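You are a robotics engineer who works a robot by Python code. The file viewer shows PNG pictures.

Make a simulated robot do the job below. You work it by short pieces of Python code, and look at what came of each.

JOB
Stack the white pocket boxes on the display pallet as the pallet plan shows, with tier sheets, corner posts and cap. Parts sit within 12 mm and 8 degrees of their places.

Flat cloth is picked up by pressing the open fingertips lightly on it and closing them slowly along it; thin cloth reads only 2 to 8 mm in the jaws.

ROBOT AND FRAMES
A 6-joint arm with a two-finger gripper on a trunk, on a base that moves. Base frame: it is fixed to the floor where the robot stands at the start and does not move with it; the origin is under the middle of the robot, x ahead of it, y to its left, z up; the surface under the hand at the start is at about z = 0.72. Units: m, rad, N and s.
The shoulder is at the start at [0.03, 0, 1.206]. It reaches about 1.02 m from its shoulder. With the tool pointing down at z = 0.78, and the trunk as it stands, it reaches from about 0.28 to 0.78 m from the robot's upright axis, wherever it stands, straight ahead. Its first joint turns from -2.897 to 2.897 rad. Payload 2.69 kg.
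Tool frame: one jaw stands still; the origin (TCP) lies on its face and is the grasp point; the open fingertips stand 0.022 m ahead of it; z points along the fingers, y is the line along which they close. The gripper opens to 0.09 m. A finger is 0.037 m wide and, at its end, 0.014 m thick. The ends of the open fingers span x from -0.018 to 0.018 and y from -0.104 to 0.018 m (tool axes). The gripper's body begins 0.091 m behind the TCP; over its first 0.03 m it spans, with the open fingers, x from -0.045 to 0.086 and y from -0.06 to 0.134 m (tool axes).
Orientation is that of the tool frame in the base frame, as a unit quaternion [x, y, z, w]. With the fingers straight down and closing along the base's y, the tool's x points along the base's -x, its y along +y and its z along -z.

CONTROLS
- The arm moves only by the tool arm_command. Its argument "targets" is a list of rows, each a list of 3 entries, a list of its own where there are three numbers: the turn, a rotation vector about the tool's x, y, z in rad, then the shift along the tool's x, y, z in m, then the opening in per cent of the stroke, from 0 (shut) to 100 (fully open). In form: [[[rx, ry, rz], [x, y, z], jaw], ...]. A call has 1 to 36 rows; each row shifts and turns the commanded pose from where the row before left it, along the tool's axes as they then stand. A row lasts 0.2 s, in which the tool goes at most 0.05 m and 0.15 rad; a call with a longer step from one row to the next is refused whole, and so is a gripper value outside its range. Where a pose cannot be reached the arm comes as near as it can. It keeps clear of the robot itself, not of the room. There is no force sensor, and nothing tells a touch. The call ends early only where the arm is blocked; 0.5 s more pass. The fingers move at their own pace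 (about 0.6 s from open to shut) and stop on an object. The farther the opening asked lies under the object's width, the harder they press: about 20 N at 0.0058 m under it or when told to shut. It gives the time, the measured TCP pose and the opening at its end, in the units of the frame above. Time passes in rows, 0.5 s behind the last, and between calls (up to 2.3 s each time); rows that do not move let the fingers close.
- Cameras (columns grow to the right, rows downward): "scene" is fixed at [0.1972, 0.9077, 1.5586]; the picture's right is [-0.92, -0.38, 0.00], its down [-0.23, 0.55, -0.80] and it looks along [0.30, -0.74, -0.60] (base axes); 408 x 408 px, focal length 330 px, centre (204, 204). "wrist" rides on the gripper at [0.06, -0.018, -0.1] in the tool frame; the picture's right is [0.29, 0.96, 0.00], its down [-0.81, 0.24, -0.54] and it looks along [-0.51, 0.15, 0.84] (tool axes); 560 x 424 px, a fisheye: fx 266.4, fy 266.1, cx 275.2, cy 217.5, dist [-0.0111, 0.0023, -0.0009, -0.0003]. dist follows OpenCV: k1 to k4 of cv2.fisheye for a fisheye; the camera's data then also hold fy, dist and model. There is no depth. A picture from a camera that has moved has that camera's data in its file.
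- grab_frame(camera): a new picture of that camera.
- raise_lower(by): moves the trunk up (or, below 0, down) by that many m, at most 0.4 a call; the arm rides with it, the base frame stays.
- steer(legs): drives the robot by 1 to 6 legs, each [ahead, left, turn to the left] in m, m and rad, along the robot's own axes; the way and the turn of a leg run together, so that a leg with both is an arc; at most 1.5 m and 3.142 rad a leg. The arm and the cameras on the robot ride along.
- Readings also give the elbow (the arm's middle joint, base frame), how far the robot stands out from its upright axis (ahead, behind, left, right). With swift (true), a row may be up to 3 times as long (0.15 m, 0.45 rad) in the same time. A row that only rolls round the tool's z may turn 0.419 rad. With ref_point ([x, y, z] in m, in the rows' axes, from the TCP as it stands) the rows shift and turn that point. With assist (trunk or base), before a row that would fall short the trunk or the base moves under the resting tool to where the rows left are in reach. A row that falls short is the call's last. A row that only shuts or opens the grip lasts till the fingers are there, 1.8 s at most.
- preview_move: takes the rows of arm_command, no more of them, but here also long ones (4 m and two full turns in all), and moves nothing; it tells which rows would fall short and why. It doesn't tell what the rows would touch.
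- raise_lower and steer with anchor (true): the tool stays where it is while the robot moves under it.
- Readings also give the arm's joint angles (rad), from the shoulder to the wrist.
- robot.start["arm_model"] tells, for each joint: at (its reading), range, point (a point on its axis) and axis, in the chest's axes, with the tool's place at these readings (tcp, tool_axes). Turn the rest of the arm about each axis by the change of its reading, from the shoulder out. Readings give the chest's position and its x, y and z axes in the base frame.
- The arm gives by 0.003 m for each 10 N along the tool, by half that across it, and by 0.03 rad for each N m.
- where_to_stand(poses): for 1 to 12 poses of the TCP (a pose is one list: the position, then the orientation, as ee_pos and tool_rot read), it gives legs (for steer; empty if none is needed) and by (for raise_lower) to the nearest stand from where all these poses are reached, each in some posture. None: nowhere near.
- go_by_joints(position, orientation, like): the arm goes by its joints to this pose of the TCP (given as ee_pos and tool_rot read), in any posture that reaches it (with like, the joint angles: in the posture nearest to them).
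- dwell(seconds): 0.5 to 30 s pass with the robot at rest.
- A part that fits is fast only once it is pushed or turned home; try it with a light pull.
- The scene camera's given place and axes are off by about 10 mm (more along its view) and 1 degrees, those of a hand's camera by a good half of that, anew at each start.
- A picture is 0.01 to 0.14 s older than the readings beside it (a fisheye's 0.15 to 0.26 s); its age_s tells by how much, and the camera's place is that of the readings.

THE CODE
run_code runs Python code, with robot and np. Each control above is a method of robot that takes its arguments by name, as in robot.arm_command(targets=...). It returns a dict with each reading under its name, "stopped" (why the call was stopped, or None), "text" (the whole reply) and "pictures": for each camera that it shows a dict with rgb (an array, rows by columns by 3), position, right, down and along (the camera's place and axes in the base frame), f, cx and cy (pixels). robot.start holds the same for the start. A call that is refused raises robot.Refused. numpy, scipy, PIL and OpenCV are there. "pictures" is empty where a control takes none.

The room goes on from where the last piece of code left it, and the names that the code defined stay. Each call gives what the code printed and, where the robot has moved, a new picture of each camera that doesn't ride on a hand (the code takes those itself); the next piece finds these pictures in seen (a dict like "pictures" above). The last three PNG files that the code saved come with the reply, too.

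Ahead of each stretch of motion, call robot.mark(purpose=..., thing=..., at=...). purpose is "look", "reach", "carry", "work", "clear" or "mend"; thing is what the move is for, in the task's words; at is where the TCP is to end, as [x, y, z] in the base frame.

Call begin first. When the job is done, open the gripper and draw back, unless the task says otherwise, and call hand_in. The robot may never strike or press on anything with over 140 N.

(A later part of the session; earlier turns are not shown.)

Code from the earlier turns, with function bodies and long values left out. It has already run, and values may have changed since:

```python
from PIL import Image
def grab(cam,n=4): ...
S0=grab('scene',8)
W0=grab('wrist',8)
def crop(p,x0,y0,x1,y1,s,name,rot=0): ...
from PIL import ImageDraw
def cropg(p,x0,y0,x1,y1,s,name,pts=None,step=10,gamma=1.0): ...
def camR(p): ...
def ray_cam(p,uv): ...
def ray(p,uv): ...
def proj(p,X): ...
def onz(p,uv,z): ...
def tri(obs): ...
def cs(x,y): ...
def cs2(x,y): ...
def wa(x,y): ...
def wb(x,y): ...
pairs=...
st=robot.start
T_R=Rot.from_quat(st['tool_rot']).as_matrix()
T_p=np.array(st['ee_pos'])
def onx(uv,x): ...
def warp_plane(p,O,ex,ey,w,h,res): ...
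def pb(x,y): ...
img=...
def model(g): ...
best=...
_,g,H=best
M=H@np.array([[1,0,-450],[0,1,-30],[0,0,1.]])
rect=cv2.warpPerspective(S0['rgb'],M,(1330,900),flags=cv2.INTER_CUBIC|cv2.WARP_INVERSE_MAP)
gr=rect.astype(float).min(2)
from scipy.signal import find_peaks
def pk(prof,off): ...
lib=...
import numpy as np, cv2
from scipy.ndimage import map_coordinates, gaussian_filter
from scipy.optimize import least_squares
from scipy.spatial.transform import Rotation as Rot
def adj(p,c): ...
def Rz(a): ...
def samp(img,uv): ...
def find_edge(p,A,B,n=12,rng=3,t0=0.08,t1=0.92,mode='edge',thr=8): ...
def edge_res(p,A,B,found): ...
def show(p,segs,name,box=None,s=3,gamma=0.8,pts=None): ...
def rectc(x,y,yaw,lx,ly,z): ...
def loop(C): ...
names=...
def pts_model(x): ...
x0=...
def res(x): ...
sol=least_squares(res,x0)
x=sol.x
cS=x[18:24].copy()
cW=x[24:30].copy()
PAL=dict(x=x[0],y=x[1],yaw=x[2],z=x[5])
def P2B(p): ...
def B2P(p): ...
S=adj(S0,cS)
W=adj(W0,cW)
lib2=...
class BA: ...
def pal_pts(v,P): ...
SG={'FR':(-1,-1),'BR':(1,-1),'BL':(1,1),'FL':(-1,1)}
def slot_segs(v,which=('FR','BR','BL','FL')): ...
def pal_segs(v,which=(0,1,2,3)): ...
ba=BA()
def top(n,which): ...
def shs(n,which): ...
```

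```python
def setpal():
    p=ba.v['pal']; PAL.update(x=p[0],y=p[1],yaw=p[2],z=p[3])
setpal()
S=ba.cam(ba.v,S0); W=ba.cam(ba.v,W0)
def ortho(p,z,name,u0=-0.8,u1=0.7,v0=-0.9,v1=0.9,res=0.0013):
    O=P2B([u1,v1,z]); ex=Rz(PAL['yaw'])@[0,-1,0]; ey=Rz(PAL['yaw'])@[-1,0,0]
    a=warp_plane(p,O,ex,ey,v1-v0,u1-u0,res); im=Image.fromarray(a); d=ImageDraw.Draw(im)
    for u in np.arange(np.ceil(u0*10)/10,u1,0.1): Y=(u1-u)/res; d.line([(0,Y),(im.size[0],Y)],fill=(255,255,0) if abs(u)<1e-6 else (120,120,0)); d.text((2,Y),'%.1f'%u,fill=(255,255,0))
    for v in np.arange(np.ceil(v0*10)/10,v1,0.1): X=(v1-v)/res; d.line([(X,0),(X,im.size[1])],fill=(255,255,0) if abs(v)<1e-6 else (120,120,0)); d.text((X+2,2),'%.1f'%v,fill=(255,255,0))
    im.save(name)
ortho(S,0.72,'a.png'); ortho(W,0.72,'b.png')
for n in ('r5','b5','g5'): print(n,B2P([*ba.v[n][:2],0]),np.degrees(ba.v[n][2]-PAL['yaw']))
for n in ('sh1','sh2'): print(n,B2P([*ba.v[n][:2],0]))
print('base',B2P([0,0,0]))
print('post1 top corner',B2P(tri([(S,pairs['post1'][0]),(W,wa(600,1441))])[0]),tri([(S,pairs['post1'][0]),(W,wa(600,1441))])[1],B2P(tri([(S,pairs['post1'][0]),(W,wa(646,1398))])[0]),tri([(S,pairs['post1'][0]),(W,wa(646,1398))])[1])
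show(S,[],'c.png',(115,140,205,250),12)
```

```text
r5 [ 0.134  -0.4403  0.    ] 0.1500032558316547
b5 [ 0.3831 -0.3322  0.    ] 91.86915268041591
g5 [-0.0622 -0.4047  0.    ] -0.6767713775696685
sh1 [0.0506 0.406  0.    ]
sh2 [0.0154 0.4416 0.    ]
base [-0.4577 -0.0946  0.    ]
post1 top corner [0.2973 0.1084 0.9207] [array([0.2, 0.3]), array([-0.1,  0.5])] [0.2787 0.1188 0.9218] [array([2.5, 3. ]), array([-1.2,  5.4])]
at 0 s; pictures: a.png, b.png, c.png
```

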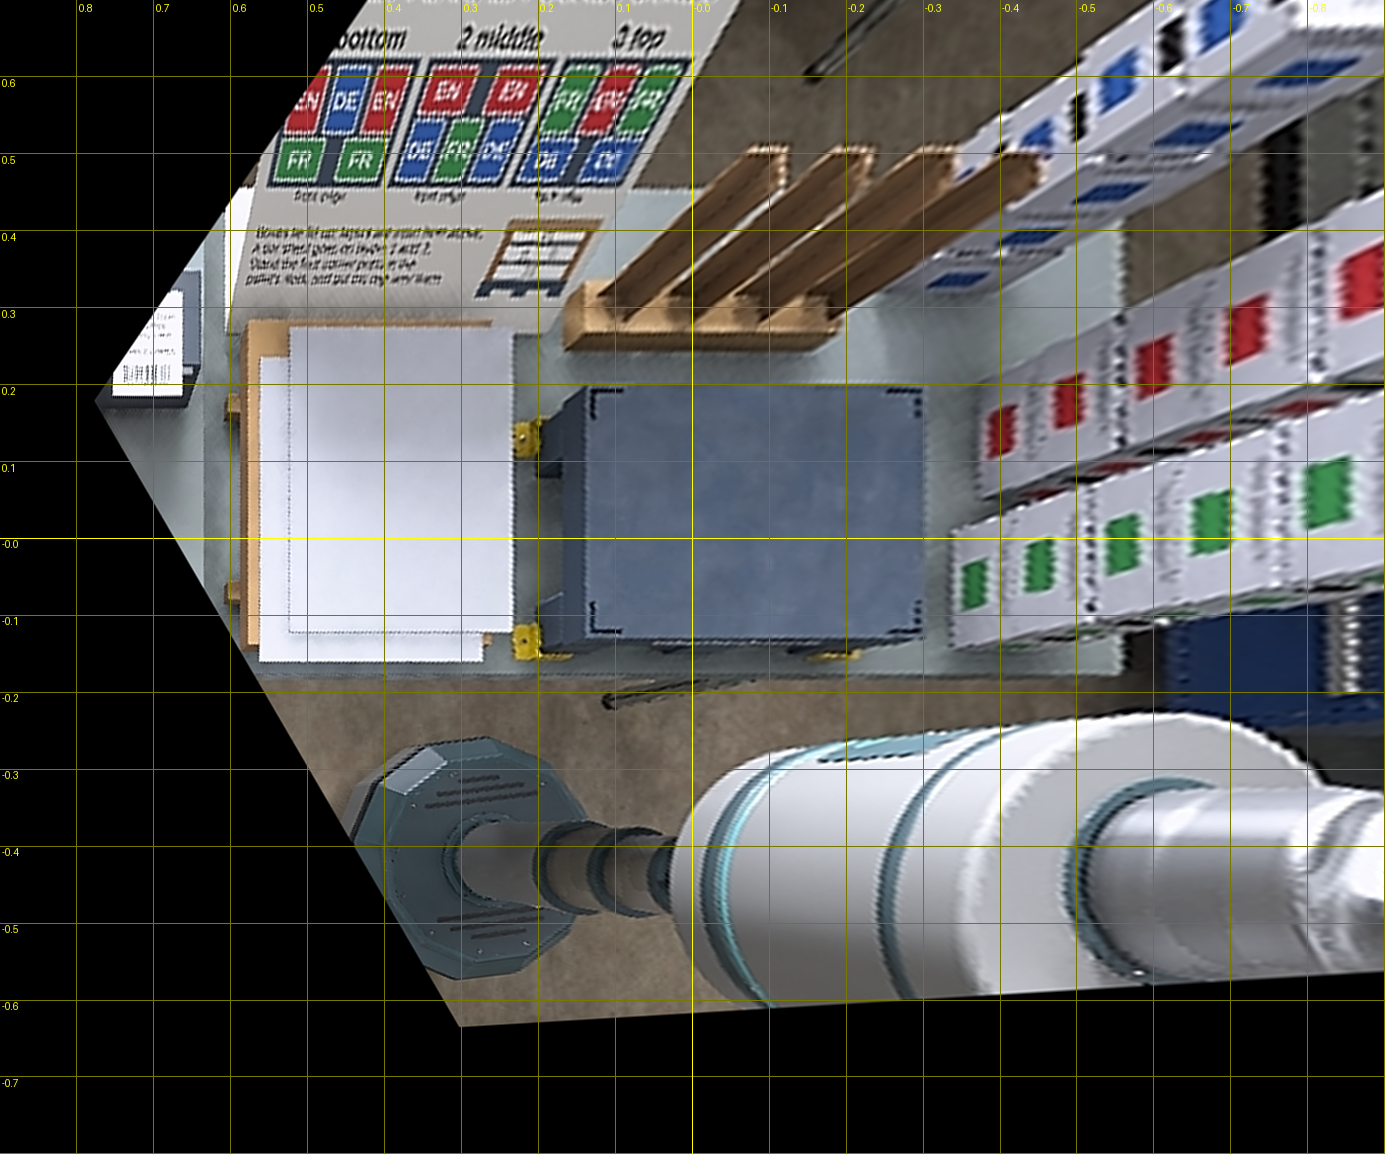

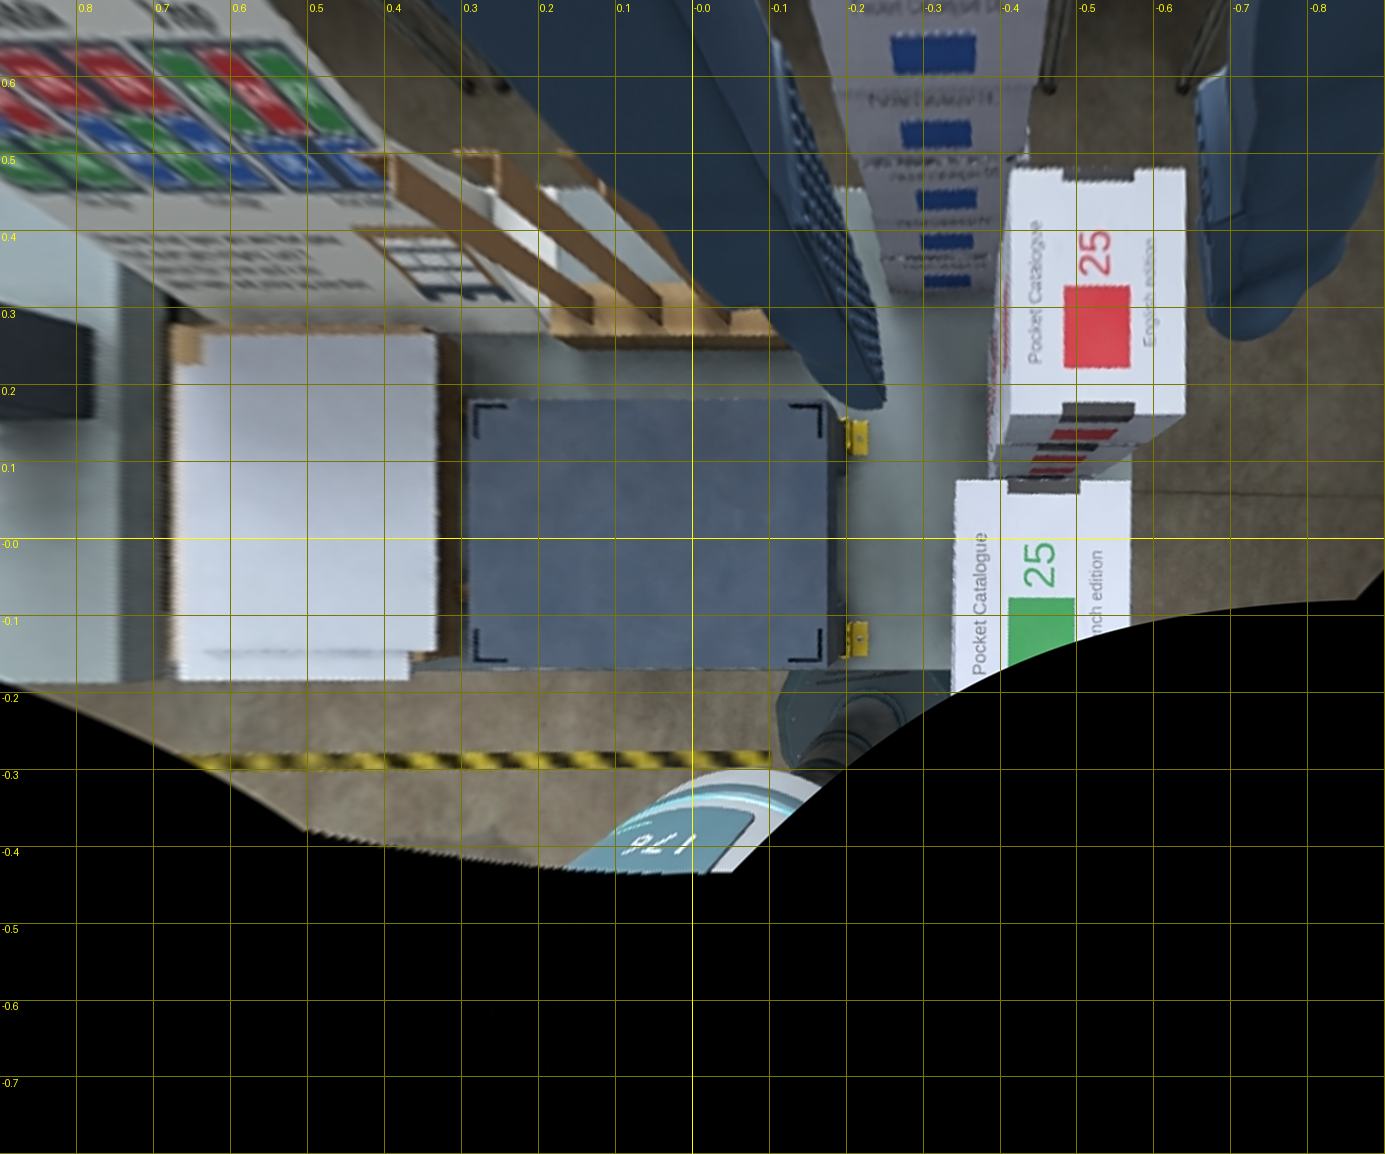

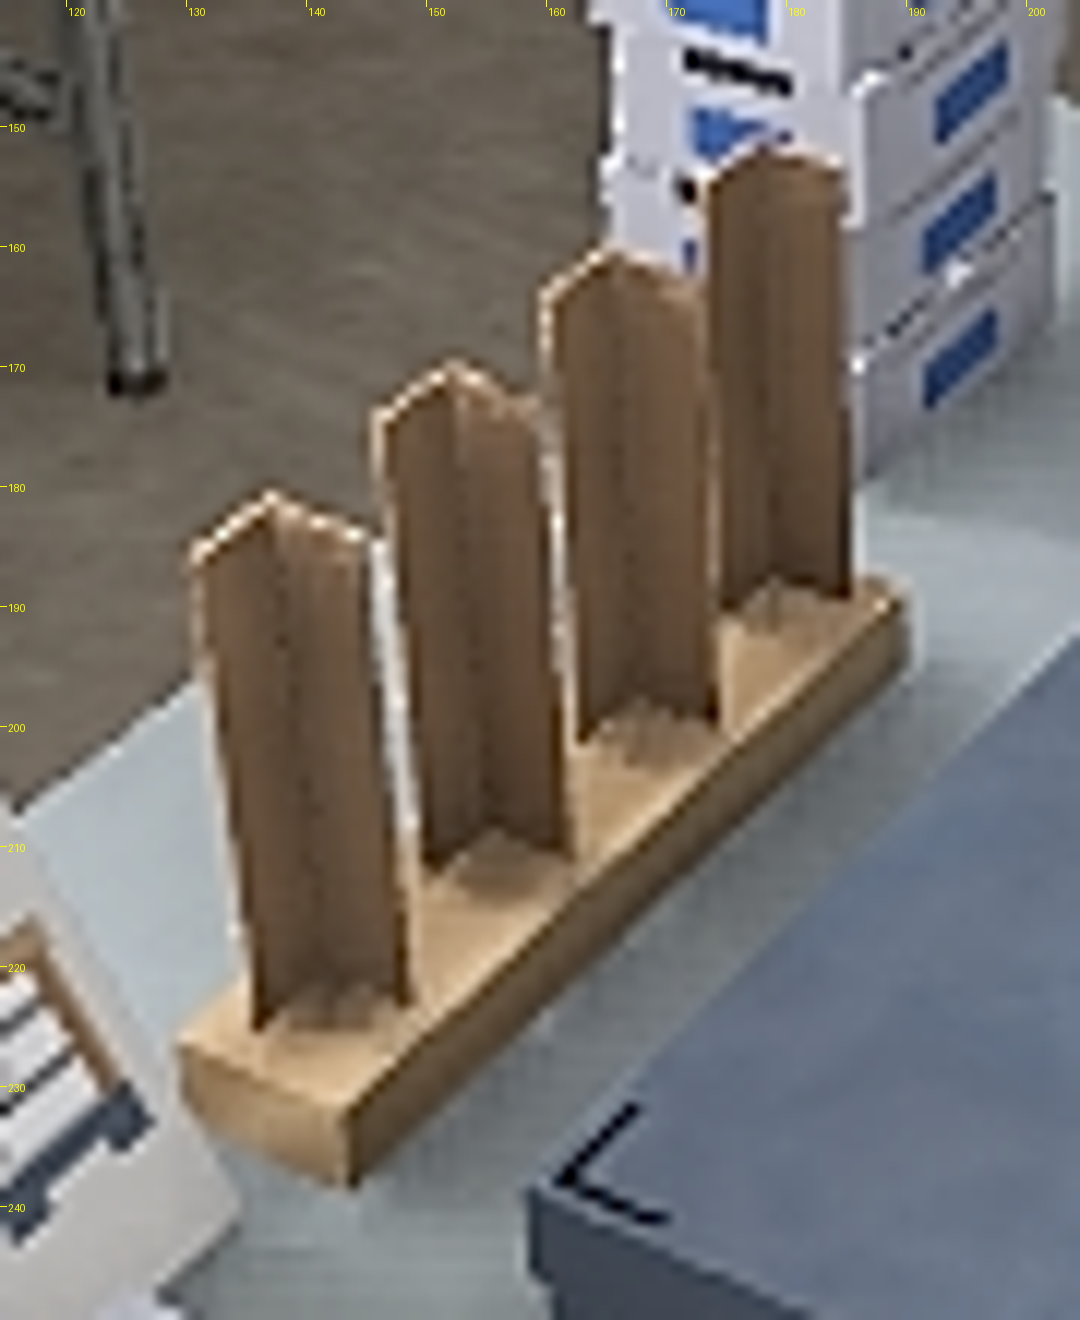

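```python
lib3=r'''
AM=robot.start['arm_model']
JI=[0,1,3,4,5,6]
A_at=np.array(AM['at'])[JI]; A_rng=np.array(AM['range'])[JI]; A_pt=np.array(AM['point'])[JI]; A_ax=np.array(AM['axis'])[JI]; A_ax/=np.linalg.norm(A_ax,axis=1)[:,None]
A_tcp=np.array(AM['tcp']); A_R=np.array(AM['tool_axes']).T; u_,s_,vt_=np.linalg.svd(A_R); A_R=u_@vt_
def rodr(a,t):
    K=np.array([[0,-a[2],a[1]],[a[2],0,-a[0]],[-a[1],a[0],0]]); return np.eye(3)+np.sin(t)*K+(1-np.cos(t))*K@K
def fk(q):
    R=np.eye(3); t=np.zeros(3); P=[];Ax=[]
    for i in range(6):
        P.append(R@A_pt[i]+t); Ax.append(R@A_ax[i]); Ri=rodr(A_ax[i],q[i]-A_at[i])
        t=t+R@(A_pt[i]-Ri@A_pt[i]); R=R@Ri
    return R@A_tcp+t,R@A_R,np.array(P),np.array(Ax)
def ik(p,R,q0,it=60):
    q=np.array(q0,float)
    for k in range(it):
        pp,RR,P,Ax=fk(q); e=np.r_[p-pp,0.25*Rot.from_matrix(R@RR.T).as_rotvec()]
        if np.linalg.norm(e)<2e-5: break
        J=np.r_[np.cross(Ax,pp-P).T,0.25*Ax.T]
        dq=J.T@np.linalg.solve(J@J.T+1e-5*np.eye(6),e); m=np.abs(dq).max()
        q=np.clip(q+dq*min(1,0.3/m),A_rng[:,0],A_rng[:,1])
    return q,np.linalg.norm(e)
def boxsegs(lo,hi,R=np.eye(3),t=np.zeros(3)):
    c=np.array([[x,y,z] for x in (lo[0],hi[0]) for y in (lo[1],hi[1]) for z in (lo[2],hi[2])])@R.T+t
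    return [(c[i],c[j]) for i in range(8) for j in range(i+1,8) if bin(i^j).count('1')==1]
'''
exec(lib3)
segs=boxsegs([-0.045,-0.06,-0.121],[0.086,0.134,-0.091],T_R,T_p)+boxsegs([-0.018,0,-0.06],[0.018,0.018,0.022],T_R,T_p)
show(S,segs,'a.png',(235,0,310,115),11,pts=[proj(S,W['position'])[0],proj(S,T_p+T_R@[0,0,-0.238])[0],proj(S,T_p+T_R@[0,-0.09,0.005])[0]])
cp=np.array(st['chest position'])
segs=[]
for z,r in ((0.72,0.19),(0.95,0.19),(1.03,0.1),(0.1,0.27)):
    a=np.linspace(0,2*np.pi,25); segs+=loop(np.c_[r*np.cos(a),r*np.sin(a),0*a+z][:-1])
show(S,segs,'b.png',(240,0,408,408),3)
```

```text
at 0 s; pictures: a.png, b.png
```

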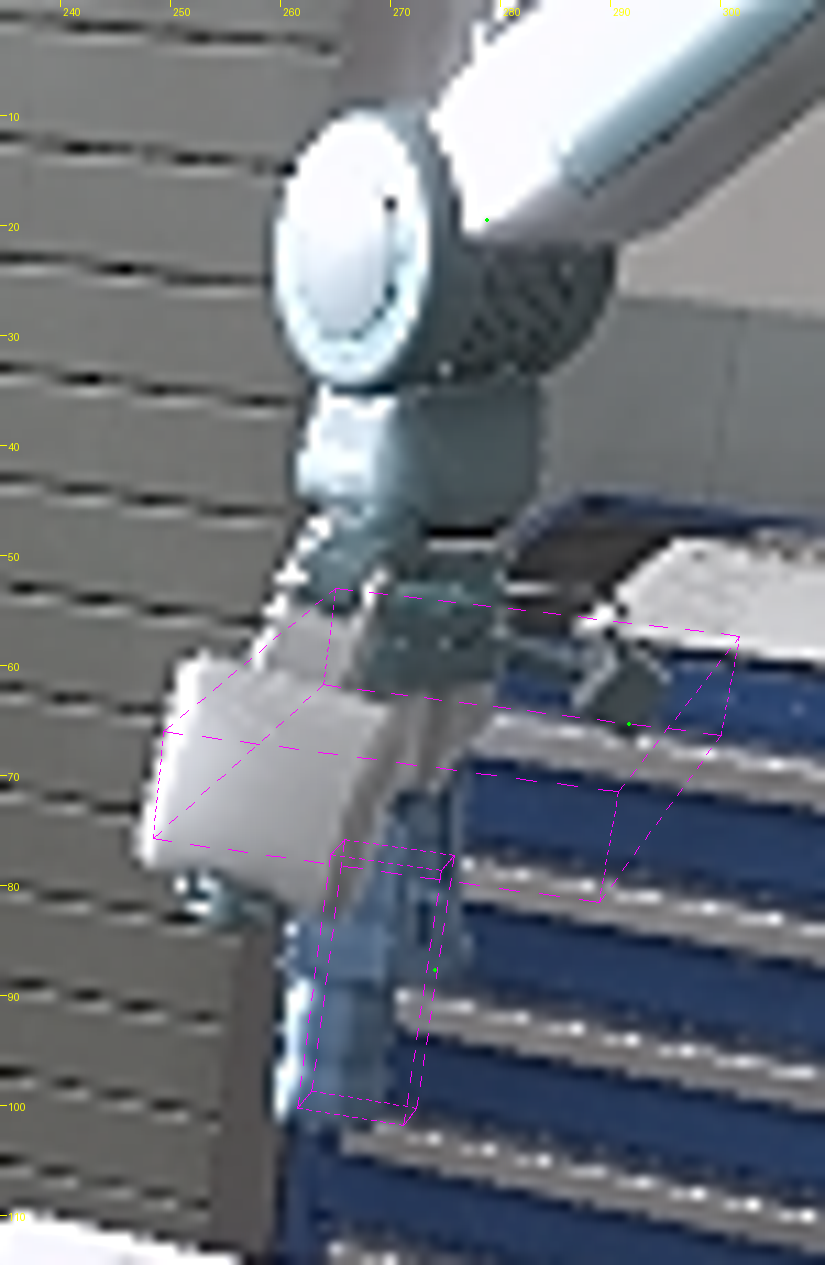

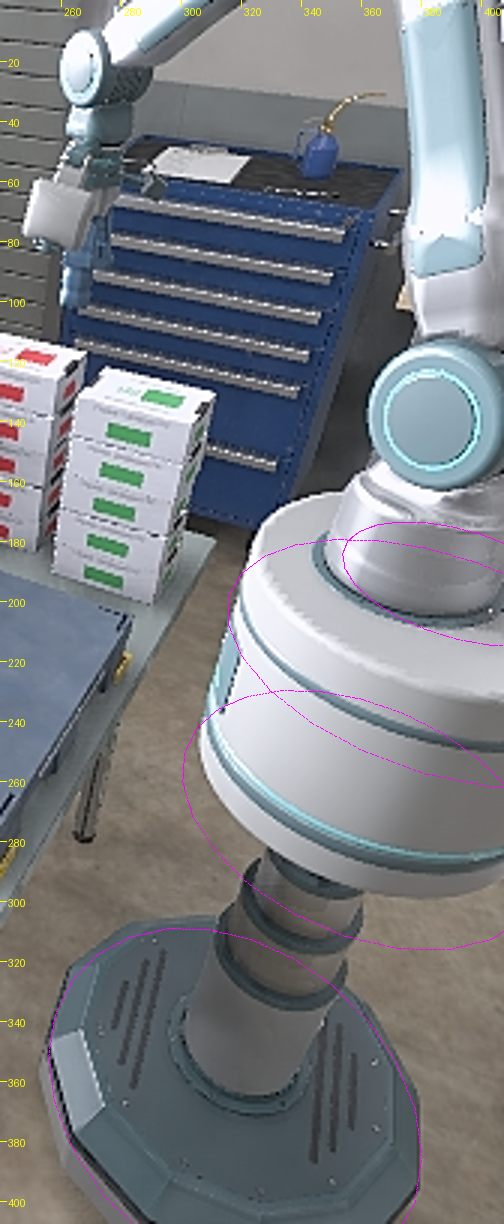

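```python
print('leg',B2P(onz(S,(267.5,278),0.0)))
lib4=r'''
UP=np.array([0,0,1.])
def dirv(deg): return np.array([np.cos(np.radians(deg)),np.sin(np.radians(deg)),0])
def ori(az,pitch,roll,lean=0):
    """pallet frame. az: heading of the approach, pitch below level, roll 0: tool x down/back (y left); roll 90: y up"""
    a=dirv(az); l=np.cross(UP,a); ph=np.radians(pitch)
    z=a*np.cos(ph)-UP*np.sin(ph); y=l; x=np.cross(y,z)
    R=np.c_[x,y,z]@Rz(np.radians(roll))
    return rodr(a,np.radians(lean))@R
def ik_all(p,R):
    """all elbow-up solutions in the chest frame"""
    out=[]; w=p-0.238*R[:,2]-A_pt[1]
    if np.linalg.norm(w)>0.782: return out
    j1=-np.arctan2(w[1],w[0])
    for q5,q6 in ((0,1),(0,-1),(1.6,1),(-1.6,1),(1.6,-1),(-1.6,-1)):
        for q7 in (-1.6,1.6):
            q,e=ik(p,R,[j1,0.6,1.5,q5,q6,q7],40)
            if e<1e-4 and not any(np.abs(q-o).max()<0.05 for o in out): out.append(q)
    return out
def quick(p,R,base,dz):
    """analytic: shoulder-wrist distance, J6 bend, wrist-axis distance"""
    w=p-0.238*R[:,2]; sh=np.array([base[0]+0.03,base[1]-0.0036*-1,1.2065+dz]); d=w-sh; r=np.linalg.norm(d)
    if r>0.783: return r,9,0
    h=np.hypot(d[0],d[1]); pit=np.arctan2(-d[2],h)+np.arccos(np.clip((0.3765**2+r*r-0.4077**2)/(2*0.3765*r),-1,1))
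    f=np.r_[d[:2]/h*np.cos(pit),-np.sin(pit)]
    return r,np.arccos(f@R[:,2]),np.hypot(w[0]-base[0],w[1]-base[1])
'''
exec(lib4)
print(ori(0,0,90),ori(0,90,0))
K={'rhook':([0.134,-0.52,0.995],ori(-90,60,0)),'rhook4':([0.134,-0.52,0.94],ori(-90,60,0)),'rpinch':([0.134,-0.353,0.995],ori(-90,0,90)),
'lplB':([0.058,0.265,0.85],ori(-90,0,90)),'lplF':([-0.08,0.265,0.85],ori(-90,0,90)),'push0':([0.058,0.27,0.84],ori(-90,60,0)),'push1':([0.058,-0.05,0.84],ori(-90,60,0)),'push2':([-0.08,0.0,0.84],ori(-90,60,0)),
'bhook':([0.463,-0.332,0.995],ori(0,55,0)),'bpinch':([0.295,-0.332,0.995],ori(0,0,90)),'ghook':([0.04,-0.405,0.94],ori(0,80,0)),'gpinch':([-0.21,-0.405,0.94],ori(0,0,90)),'sheet':([-0.2,0.40,0.77],ori(0,0,90))}
for base in ((-0.458,-0.095),(-0.40,-0.1),(-0.40,0.0),(-0.42,0.1),(-0.42,0.15)):
  for dz in (0,-0.1):
    print(base,dz,' '.join('%s %.2f/%.0f'%(k,quick(np.array(p),R,base,dz)[0],np.degrees(quick(np.array(p),R,base,dz)[1])) for k,(p,R) in K.items()))
print(robot.preview_move(targets=[[[0,0,0.3],[0.05,0,0],100]])['text'])
```

```text
leg [-0.0784 -0.5167  0.    ]
[[ 0.  0.  1.]
 [ 1.  0.  0.]
 [-0.  1.  0.]] [[-1.  0.  0.]
 [ 0.  1.  0.]
 [-0.  0. -1.]]
(-0.458, -0.095) 0 rhook 0.64/44 rhook4 0.64/41 rpinch 0.60/89 lplB 0.85/516 lplF 0.78/134 push0 0.70/73 push1 0.54/43 push2 0.44/35 bhook 0.79/516 bpinch 0.58/68 ghook 0.53/29 gpinch 0.41/89 sheet 0.66/90
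(-0.458, -0.095) -0.1 rhook 0.65/52 rhook4 0.64/48 rpinch 0.57/89 lplB 0.81/516 lplF 0.73/130 push0 0.69/78 push1 0.52/49 push2 0.41/43 bhook 0.80/516 bpinch 0.55/63 ghook 0.53/40 gpinch 0.36/90 sheet 0.60/90
(-0.4, -0.1) 0 rhook 0.59/38 rhook4 0.59/35 rpinch 0.55/89 lplB 0.82/516 lplF 0.76/130 push0 0.67/68 push1 0.49/39 push2 0.40/31 bhook 0.74/35 bpinch 0.53/75 ghook 0.48/24 gpinch 0.42/87 sheet 0.66/92
(-0.4, -0.1) -0.1 rhook 0.60/46 rhook4 0.59/41 rpinch 0.52/89 lplB 0.78/137 lplF 0.71/128 push0 0.65/74 push1 0.46/45 push2 0.37/40 bhook 0.74/44 bpinch 0.50/69 ghook 0.49/36 gpinch 0.36/89 sheet 0.60/92
(-0.4, 0.0) 0 rhook 0.65/40 rhook4 0.65/36 rpinch 0.56/85 lplB 0.75/121 lplF 0.68/113 push0 0.60/56 push1 0.46/34 push2 0.35/28 bhook 0.77/48 bpinch 0.58/71 ghook 0.55/33 gpinch 0.49/91 sheet 0.59/90
(-0.4, 0.0) -0.1 rhook 0.65/48 rhook4 0.65/43 rpinch 0.53/84 lplB 0.71/120 lplF 0.63/114 push0 0.58/63 push1 0.44/40 push2 0.32/34 bhook 0.78/57 bpinch 0.55/66 ghook 0.55/43 gpinch 0.45/92 sheet 0.52/90
(-0.42, 0.1) 0 rhook 0.73/49 rhook4 0.73/45 rpinch 0.61/80 lplB 0.70/110 lplF 0.62/102 push0 0.55/49 push1 0.48/32 push2 0.35/30 bhook 0.84/516 bpinch 0.66/64 ghook 0.64/45 gpinch 0.58/92 sheet 0.53/88
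(-0.42, 0.1) -0.1 rhook 0.73/57 rhook4 0.73/52 rpinch 0.58/77 lplB 0.65/110 lplF 0.57/103 push0 0.53/55 push1 0.45/36 push2 0.32/31 bhook 0.84/516 bpinch 0.63/61 ghook 0.64/54 gpinch 0.54/93 sheet 0.45/87
(-0.42, 0.15) 0 rhook 0.76/56 rhook4 0.77/53 rpinch 0.63/76 lplB 0.67/105 lplF 0.59/97 push0 0.53/45 push1 0.48/31 push2 0.35/31 bhook 0.87/516 bpinch 0.69/62 ghook 0.68/51 gpinch 0.62/93 sheet 0.50/86
(-0.42, 0.15) -0.1 rhook 0.77/64 rhook4 0.76/59 rpinch 0.60/74 lplB 0.62/106 lplF 0.53/99 push0 0.51/52 push1 0.46/35 push2 0.32/30 bhook 0.87/516 bpinch 0.67/60 ghook 0.68/60 gpinch 0.59/93 sheet 0.42/85
every row is in reach
at 0 s; pictures: scene
```

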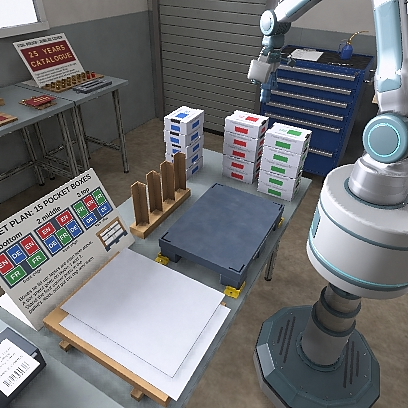

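```python
lib5=r'''
from scipy.spatial.transform import Slerp
from scipy.ndimage import uniform_filter1d
BL,BW,BH=0.155,0.110,0.055
ZT=0.72
LAST=dict(robot.start)
def RP(): return Rz(PAL['yaw'])
def cur():
    return B2P(LAST['ee_pos']),RP().T@Rot.from_quat(LAST['tool_rot']).as_matrix()
def chest():
    R=np.array(LAST['chest axes']).T; u,s,vt=np.linalg.svd(R); return B2P(LAST['chest position']),RP().T@(u@vt)
def curq(): return np.array(LAST['joint angles'])[JI]
JAW=[100.]
def W_(p,R,jaw=None,v=0.24,w=0.72,stop=False,wait=0): return dict(p=np.array(p,float),R=R,jaw=jaw,v=v,w=w,stop=stop,wait=wait)
def path(wps,start=None,jaw0=None,sm=0.36):
    p0,R0=start or cur(); j0=JAW[0] if jaw0 is None else jaw0; dt=0.02
    P=[p0];Q=[Rot.from_matrix(R0).as_quat()];J=[j0]
    for w in wps:
        j1=j0 if w['jaw'] is None else w['jaw']
        rv=Rot.from_matrix(R0.T@w['R']).as_rotvec()
        n=max(1,int(np.ceil(max(np.linalg.norm(w['p']-p0)/w['v'],np.linalg.norm(rv)/w['w'],abs(j1-j0)/130)/dt)))
        s=np.arange(1,n+1)/n
        P+=list(p0+s[:,None]*(w['p']-p0)); Q+=list((Rot.from_matrix(R0)*Rot.from_rotvec(s[:,None]*rv)).as_quat()); J+=list(j0+s*(j1-j0))
        k=int(((sm if w['stop'] else 0)+w['wait'])/dt); P+=[P[-1]]*k;Q+=[Q[-1]]*k;J+=[J[-1]]*k
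        p0,R0,j0=w['p'],w['R'],j1
    P=np.array(P);Q=np.array(Q);J=np.array(J)
    for i in range(1,len(Q)):
        if Q[i]@Q[i-1]<0: Q[i]*=-1
    k=int(sm/dt)|1; X=np.c_[P,Q,J]; X=np.r_[[X[0]]*(k//2),X,[X[-1]]*(k//2)]; X=uniform_filter1d(X,k,axis=0,mode='nearest')
    n=int(np.ceil((len(X)-1)*dt/0.2)); t=np.linspace(0,len(X)-1,n+1)
    X=np.stack([np.interp(t,np.arange(len(X)),X[:,c]) for c in range(8)],1)
    return X[:,:3],Rot.from_quat(X[:,3:7]).as_matrix(),np.clip(X[:,7],0,100)
def torows(T):
    P,R,J=T
    return [[Rot.from_matrix(R[i].T@R[i+1]).as_rotvec().tolist(),(R[i].T@(P[i+1]-P[i])).tolist(),float(round(J[i+1],1))] for i in range(len(P)-1)]
def grid(lo,hi,d=0.012):
    ax=[np.linspace(a,b,max(2,int(np.ceil((b-a)/d))+1)) for a,b in zip(lo,hi)]
    G=np.stack(np.meshgrid(*ax,indexing='ij'),-1).reshape(-1,3); m=((G==lo)|(G==hi)).any(1); return G[m]
PIV=np.array([0,-0.036,-0.083])
G_fix=np.r_[grid([-.018,0,-.035],[.018,.018,.010],.008),grid([-.011,0,.010],[.011,.012,.022],.008),grid([-.02,0,-.091],[.02,.03,-.035])]
G_body=np.r_[grid([-.045,-.06,-.16],[.045,.04,-.091],.02),grid([-.045,.04,-.14],[.045,.134,-.091],.02)]
G_cam=grid([.045,-.042,-.135],[.088,.004,-.091],.015)
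def _mov():
    d=np.array([0,-0.53,0.85]); n=np.array([0,-0.85,-0.53]); o=np.array([0,-0.046,-0.0605]); out=[]
    for s in np.arange(-0.02,0.0801,0.005):
        th=np.interp(s,[-0.02,0.04,0.07,0.08],[0.02,0.018,0.014,0.006]); wd=np.interp(s,[-0.02,0.066,0.08],[0.018,0.018,0.010])
        for x in (-wd,0,wd):
            for t in (0,th): out.append(o+d*s+n*t+[x,0,0])
    return np.array(out)
G_mov0=_mov()
def jaw_angle(j): return np.radians(49)*(1-j/100)
def G_mov(j): return PIV+(G_mov0-PIV)@rodr(np.array([1.,0,0]),-jaw_angle(j)).T
BOX={}; OBST={}
def obstacles():
    O=dict(OBST)
    for n,b in BOX.items(): O[n]=(np.array([b[0],b[1],b[3]+BH/2]),b[2],np.array([BL,BW,BH])/2)
    return O
def aabb(lo,hi): lo=np.array(lo,float);hi=np.array(hi,float); return ((lo+hi)/2,0.,(hi-lo)/2)
def sdf(X,o):
    q=np.abs((X-o[0])@Rz(o[1]))-o[2]; return np.linalg.norm(np.maximum(q,0),axis=1)+np.minimum(q.max(1),0)
def check(T,q0=None,ch=None,held=None,skip=(),thr=0.02,sub=3,jawmin=0,quiet=False):
    """joint path and least clearances; held: points in the tool frame"""
    P,R,J=T; cp,cR=ch or chest(); q=curq() if q0 is None else q0; O={k:o for k,o in obstacles().items() if k not in skip}
    worst={}; Qs=[]; bad=[]
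    for i in range(len(P)-1):
        rv=Rot.from_matrix(R[i].T@R[i+1]).as_rotvec()
        for s in np.arange(1,sub+1)/sub:
            p=P[i]+s*(P[i+1]-P[i]); Rm=R[i]@Rot.from_rotvec(s*rv).as_matrix(); j=max(jawmin,J[i]+s*(J[i+1]-J[i]))
            q,e=ik(cR.T@(p-cp),cR.T@Rm,q); Qs.append(q)
            if e>1e-3: bad.append(i)
            _,_,JP,JA=fk(q); JP=JP@cR.T+cp; JA=JA@cR.T; wc=JP[4]
            parts={'fix':(G_fix@Rm.T+p,0),'mov':(G_mov(j)@Rm.T+p,0),'body':(G_body@Rm.T+p,0),'cam':(G_cam@Rm.T+p,0),
              'wrist':(np.r_[wc+np.linspace(-.035,.035,3)[:,None]*JA[4],wc+np.linspace(.02,.06,3)[:,None]*Rm[:,2]],0.05),
              'fore':(np.linspace(JP[2],wc,12)[:-1],0.055),'upper':(np.linspace(JP[1],JP[2],8),0.08)}
            if held is not None: parts['held']=(held@Rm.T+p,0)
            for pn,(X,r) in parts.items():
                for on,o in O.items():
                    if np.linalg.norm(X.mean(0)-o[0])>np.linalg.norm(o[2])+0.35: continue
                    d=sdf(X,o).min()-r
                    if d<thr and d<worst.get((pn,on),(9,))[0]: worst[(pn,on)]=(d,i)
                if pn in('fix','mov','body','cam','wrist','held'):
                    d=np.maximum(np.hypot(X[:,0]-cp[0],X[:,1]-cp[1])-0.19,X[:,2]-(cp[2]-0.17)).min()-r
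                    if d<0.04 and d<worst.get((pn,'drum'),(9,))[0]: worst[(pn,'drum')]=(d,i)
    Qs=np.array(Qs); mg=np.minimum(Qs-A_rng[:,0],A_rng[:,1]-Qs).min(0)
    if not quiet:
        print('rows',len(P)-1,'unreachable rows',sorted(set(bad)),'limit margins',np.round(mg,2),'max dq/row',np.round(np.abs(Qs[sub:]-Qs[:-sub]).max(0),2) if len(Qs)>sub else '','q end',np.round(q,2))
        print('  near:',', '.join('%s-%s %.0fmm@%d'%(a,b,d*1000,i) for (a,b),(d,i) in sorted(worst.items(),key=lambda t:t[1][0])))
    return q,bad,mg,worst
def upd(r):
    for k in r:
        if k not in('pictures',): LAST[k]=r[k]
def run(T,purpose,thing,**kw):
    rows=torows(T); robot.mark(purpose=purpose,thing=thing,at=[round(float(c),4) for c in P2B(T[0][-1])])
    n=int(np.ceil(len(rows)/36)); cut=np.linspace(0,len(rows),n+1).round().astype(int) if 'cuts' not in kw else [0]+list(kw['cuts'])+[len(rows)]
    for a,b in zip(cut[:-1],cut[1:]):
        r=robot.arm_command(targets=rows[a:b]); upd(r); JAW[0]=rows[b-1][2]
        if r['stopped']: print('STOPPED',r['stopped'],r['text']); raise RuntimeError('stopped')
        p,R=cur(); e=np.linalg.norm(p-T[0][b])
        if e>0.008: print('OFF',p,T[0][b],r['text']); raise RuntimeError('off')
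    p,R=cur(); print('at',p,'err mm',np.round((p-T[0][-1])*1000,1),'rot err deg',np.round(np.degrees(Rot.from_matrix(R@T[1][-1].T).as_rotvec()),2),'width',LAST['width'],'t',LAST['time'])
    return r
PICS=[]
def wpic(n=2):
    p=grab('wrist',n); p['idx']=len(PICS); p['ee']=(np.array(LAST['ee_pos']),np.array(LAST['tool_rot'])); p['width']=LAST['width']; p['bxy']=list(LAST['robot x, y, heading'][:2]); p['bkey']=BKEY[0]; PICS.append(p); return p
BKEY=[None]
def steer_to(u,v,purpose,thing):
    x,y,h=LAST['robot x, y, heading']; t=P2B([u,v,0]); d=Rz(-h)@(t-[x,y,0])
    robot.mark(purpose=purpose,thing=thing,at=[round(float(c),4) for c in np.array(LAST['ee_pos'])+t-[x,y,0]])
    r=robot.steer(legs=[[float(d[0]),float(d[1]),0.]]); upd(r); print(r['text']); print('base',B2P(LAST['robot x, y, heading'][:2]+[0])); return r
'''
exec(lib5)
for c,n in (('r','r5'),('b','b5'),('g','g5')):
    q=B2P([*ba.v[n][:2],0])
    for k in range(1,6): BOX[c+str(k)]=[q[0],q[1],ba.v[n][2]-PAL['yaw'],ZT+BH*(k-1)]
OBST.update(table=aabb([-0.172,-0.56,0.68],[0.455,0.65,0.72]),table2=aabb([-0.2,0.646,0.68],[0.5,1.5,0.768]),pallet=aabb([-.15,-.2,.72],[.15,.2,.795]),
 rack=aabb([0.245,-0.15,0.72],[0.305,0.165,0.75]),posts=aabb([0.255,-0.135,0.72],[0.30,0.15,0.923]),sign=aabb([0.262,0.185,0.72],[0.42,0.605,1.05]),
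 cap=aabb([-0.155,0.285,0.72],[0.25,0.592,0.766]),sh1=aabb([-0.136,0.269,0.768],[0.237,0.543,0.770]),sh2=aabb([-0.171,0.305,0.766],[0.202,0.579,0.768]),printer=aabb([0.1,0.68,0.76],[0.32,0.85,0.87]))
def hook_pose(face_pt,az,pitch,depth,gap,jaw=70):
    """face_pt: middle of the far top edge; the fingers' -x sides lie gap behind it, the tips depth (along the fingers) past it"""
    R=ori(az,pitch,0); yc=-0.09*jaw/100/2
    return np.array(face_pt)+dirv(az)*gap-R@np.array([-0.018,yc,0.022-depth]),R
def chest_at(u,v,dz=0): return np.array([u+0.002,v+0.002,1.2058+dz]),RP().T
b=BOX['b5']; az=np.degrees(b[2])-90
far=np.array([b[0],b[1],b[3]+BH])+dirv(az)*BW/2
for base in ((-0.39,-0.15),(-0.39,-0.2)):
    ch=chest_at(*base); p0,R0=cur(); p0=p0+ch[0]-chest()[0]
    p1,R1=hook_pose(far,az,65,0.032,0.012)
    T=path([W_(p1+[-0.02,0,0.075],R1,70),W_(p1,R1,v=0.12)],start=(p0,R0))
    check(T,ch=ch); print(quick(p1,R1,base,0))
tipv=np.array([[0,0,0]])
print(G_mov(0)[:,1].max(),G_mov(0)[:,2].max(),G_mov(100)[:,1].min(),G_mov(100)[:,2].max())
```

```text
rows 13 unreachable rows [] limit margins [2.25 0.97 0.74 2.67 1.05 2.39] max dq/row [0.04 0.09 0.12 0.03 0.05 0.03] q end [ 0.34  1.09  1.04  0.19  0.59 -0.39]
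  near: mov-b5 -19mm@12, fix-b5 -19mm@12, fix-b4 14mm@12, mov-b4 18mm@12
(np.float64(0.7137449312103461), np.float64(0.6904576553171806), np.float64(0.7421942916435451))
rows 13 unreachable rows [] limit margins [2.25 1.   0.74 2.71 1.05 2.39] max dq/row [0.05 0.08 0.11 0.03 0.05 0.04] q end [ 0.27  1.06  1.1   0.15  0.55 -0.3 ]
  near: mov-b5 -19mm@12, fix-b5 -19mm@12, fix-b4 14mm@12, mov-b4 18mm@12
(np.float64(0.7045208029381971), np.float64(0.6525732535278908), np.float64(0.7335735147157945))
-0.0020762761089417048 0.01768287527426049 -0.095 0.007500000000000007
at 0 s; pictures: none, as the robot has not moved
```

```python
def hook_pose(face_pt,az,pitch,depth,gap,jaw=70):
    R=ori(az,pitch,0); yc=-0.09*jaw/100/2
    return np.array(face_pt)+dirv(az)*gap-R@np.array([0.018,yc,0.022-depth]),R
r=steer_to(-0.39,-0.17,'reach','top blue pocket box')
BKEY[0]='B1'
W1=wpic(4); S1=grab('scene',4)
segs=slot_segs(ba.v)+pal_segs(ba.v)+sum([top(n,(0,1,2,3))(ba.v) for n in ('r5','g5','b5')],[])
show(ba.cam(ba.v,W1),segs,'a.png',s=2.5)
```

```text
time: 1.5
ee_pos: [0.5012, -0.3737, 1.1509]
tool_rot: [0.001, 1.0, 0.002, -0.002]
width: 0.0898
joint angles: [0.618, 0.347, 0.0, 1.838, 0.002, 0.958, -0.618]
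elbow: [0.2288, -0.1822, 1.572]
trunk travel left (down, up): [-0.275, 0.265]
robot x, y, heading: [0.0553, -0.082, 0.002]
stands out: [0.506, 0.27, 0.27, 0.401]
chest position: [0.0592, -0.0829, 1.2053]
chest axes: [[1.0, 0.0, -0.0028], [0.0, 1.0, 0.0019], [0.0028, -0.0019, 1.0]]
base [-0.3931 -0.1695  0.    ]
at 1 s; pictures: scene, a.png
```

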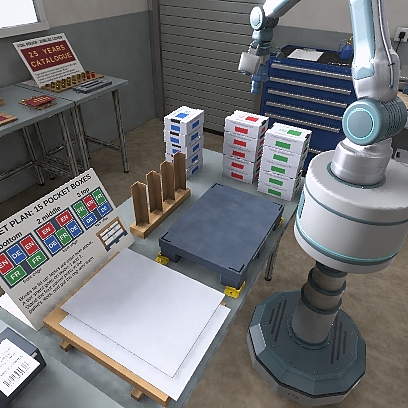

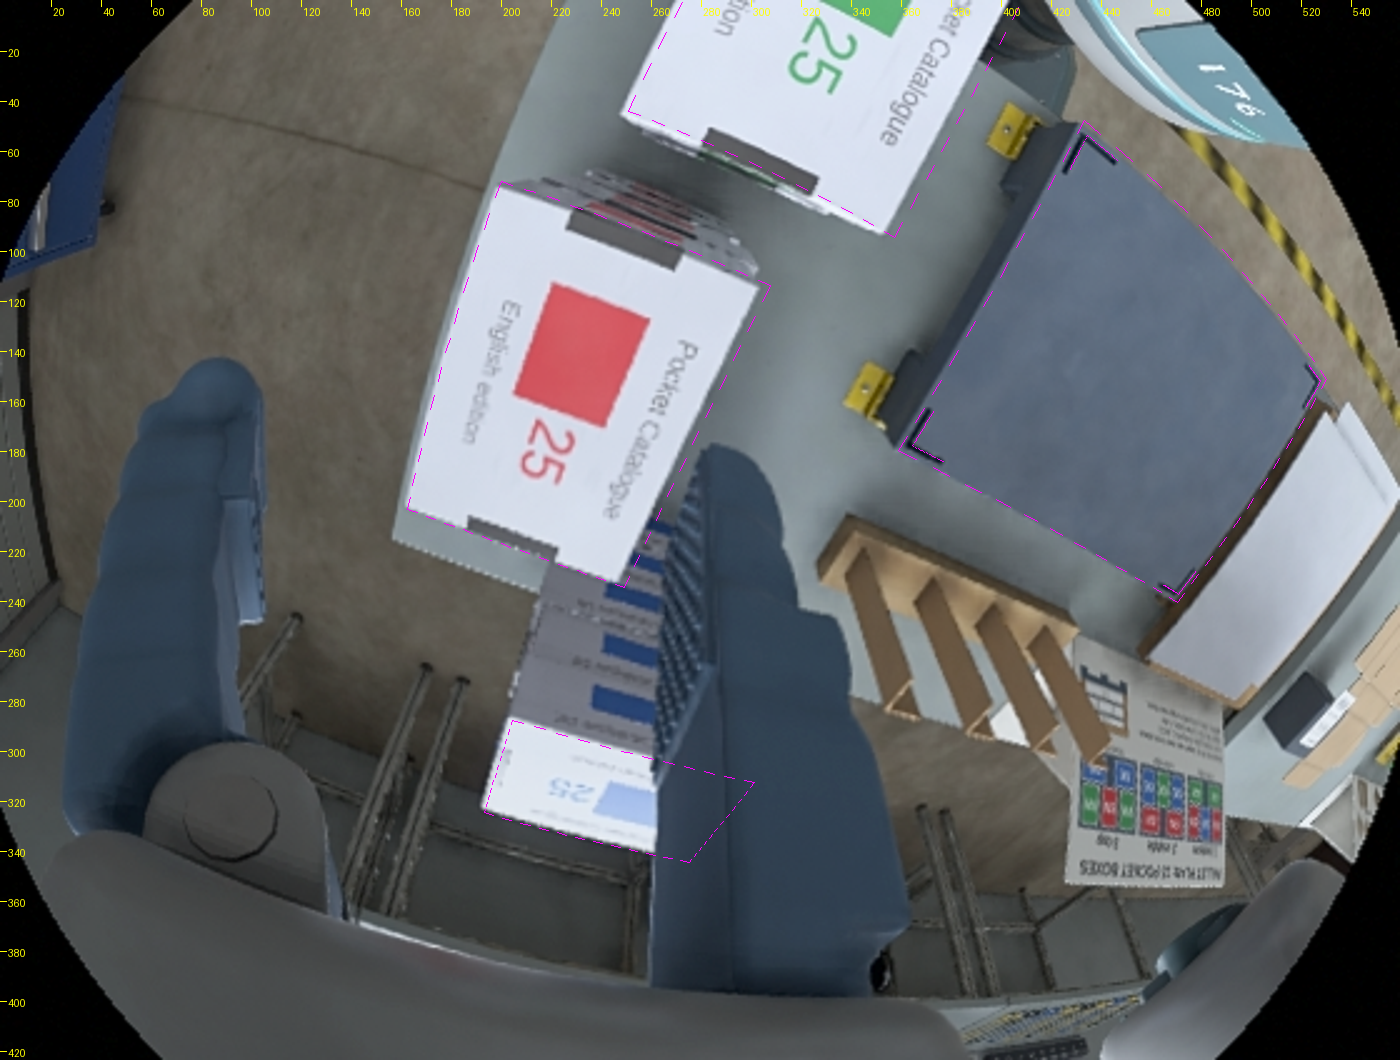

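```python
r=robot.grab_frame(camera='wrist'); print({k:v for k,v in r.items() if k!='pictures'})
W1b=wpic(4)
print(W1['position'],W1b['position'],W1['along'],W1b['along'],W1['age_s'],W1b['age_s'])
print(np.abs(W1['rgb'].astype(int)-W1b['rgb']).mean())
show(ba.cam(ba.v,W1b),segs,'a.png',s=2.5)
```

```text
{'stopped': None, 'text': 'taken', 'taken': ''}
[ 0.4409 -0.3919  1.2498] [ 0.4409 -0.3919  1.2498] [ 0.5108  0.156  -0.8454] [ 0.5108  0.156  -0.8454] 0.232 0.232
0.8790768194070081
at 1 s; pictures: a.png
```

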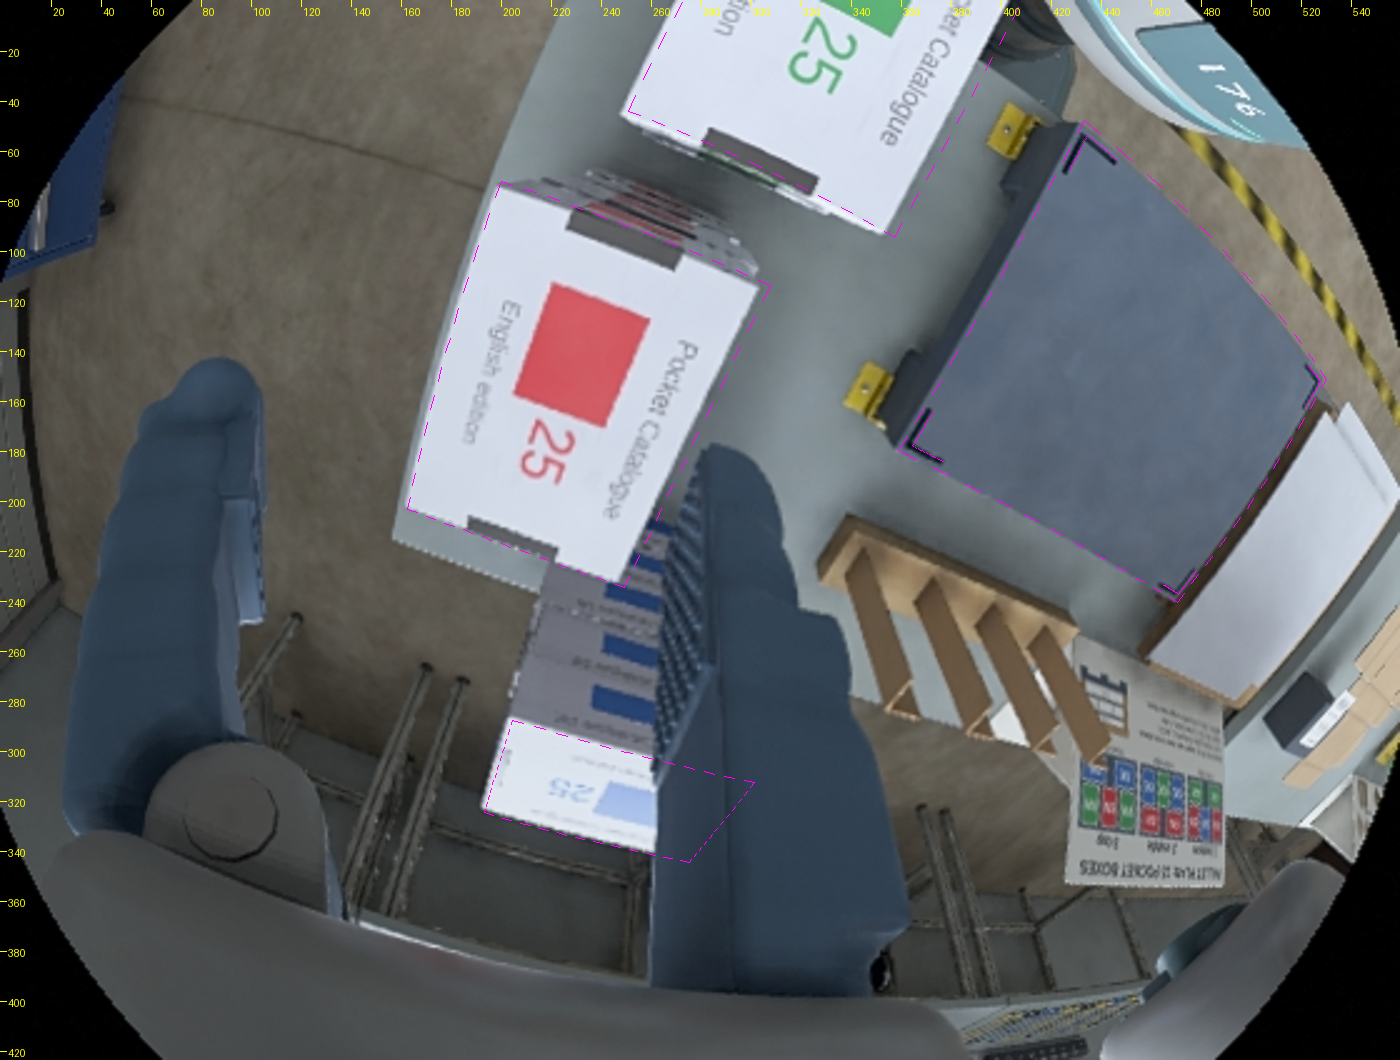

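```python
r=robot.dwell(seconds=0.5); upd(r); print(r['text'])
W1b=wpic(4)
print(W1['position'],W1b['position'],W1['along'],W1b['along'],W1['age_s'],W1b['age_s'])
print(np.abs(W1['rgb'].astype(int)-W1b['rgb']).mean())
show(ba.cam(ba.v,W1b),segs,'a.png',s=2.5)
```

```text
time: 2.0
ee_pos: [0.4998, -0.373, 1.1507]
tool_rot: [0.001, 1.0, 0.001, -0.001]
width: 0.0898
joint angles: [0.618, 0.346, 0.0, 1.838, 0.0, 0.958, -0.618]
elbow: [0.2289, -0.1798, 1.5752]
trunk travel left (down, up): [-0.275, 0.265]
robot x, y, heading: [0.0552, -0.0819, 0.002]
stands out: [0.505, 0.27, 0.27, 0.4]
chest position: [0.0599, -0.0805, 1.206]
chest axes: [[1.0, 0.0, -0.0024], [0.0, 1.0, 0.0014], [0.0024, -0.0014, 1.0]]
[ 0.4409 -0.3919  1.2498] [ 0.44   -0.3912  1.2516] [ 0.5108  0.156  -0.8454] [ 0.511   0.1565 -0.8451] 0.232 0.211
8.880740397574124
at 2 s; pictures: scene, a.png
```

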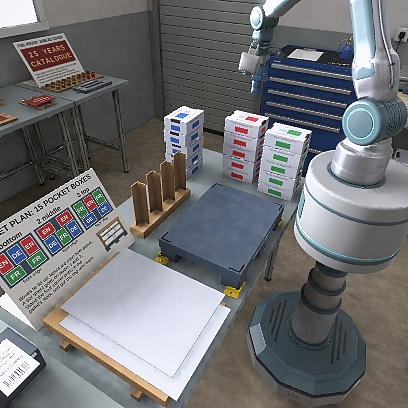

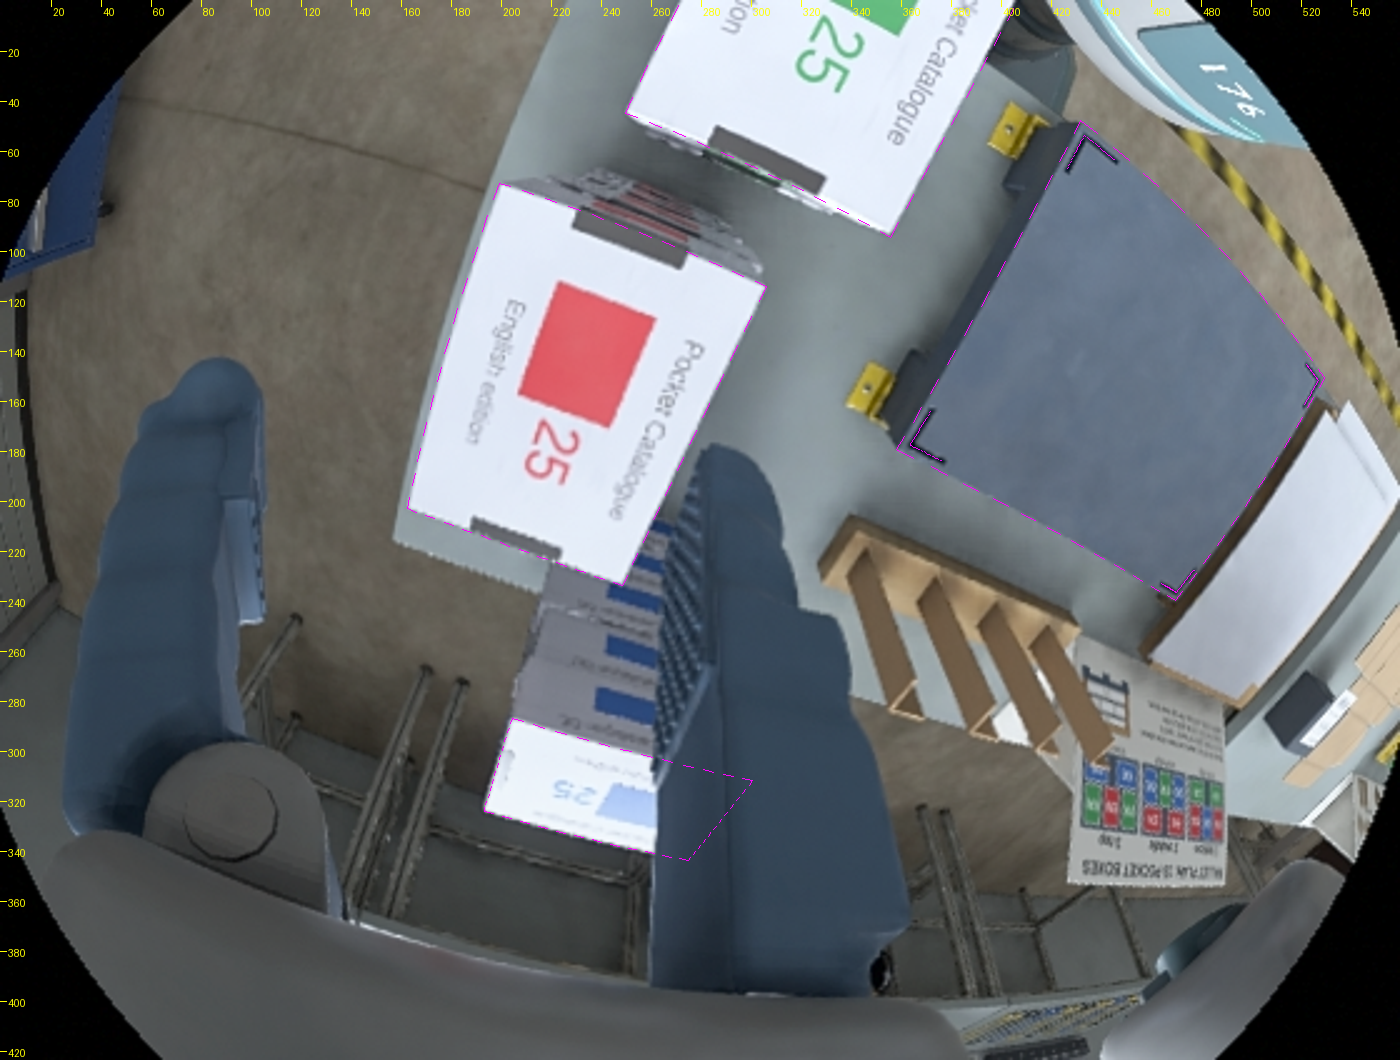

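```python
b=BOX['b5']; az=0
far=np.array([b[0],b[1],b[3]+BH])+dirv(az)*BW/2
p1,R1=hook_pose(far,az,70,0.030,0.014,61)
T=path([W_(p1+[-0.005,0,0.06],R1,61),W_(p1,R1,v=0.12)])
q,bad,mg,w=check(T)
print(robot.preview_move(targets=torows(T))['text'])
if not bad:
    run(T,'reach','top blue pocket box')
    W2=wpic(4); S2=grab('scene',4)
    show(ba.cam(ba.v,W2),segs,'a.png',s=2.5)
    p,R=cur(); 
    show(S2 if 0 else ba.cam(ba.v,S2),[],'b.png',(130,20,260,150),8,pts=proj(S,P2B(np.r_[G_fix,G_mov(61)]@R.T+p))[::5])
```

```text
rows 13 unreachable rows [] limit margins [2.25 0.81 0.6  2.77 1.05 2.39] max dq/row [0.05 0.12 0.21 0.02 0.04 0.05] q end [ 0.31  1.25  0.64  0.08  0.91 -0.23]
  near: mov-b5 12mm@12, fix-b5 14mm@12
every row is in reach
at [ 0.4729 -0.3041  0.994 ] err mm [1.2 0.6 0.4] rot err deg [0.17 0.29 0.42] width 0.0546 t 5.1
at 5 s; pictures: scene, a.png, b.png
```

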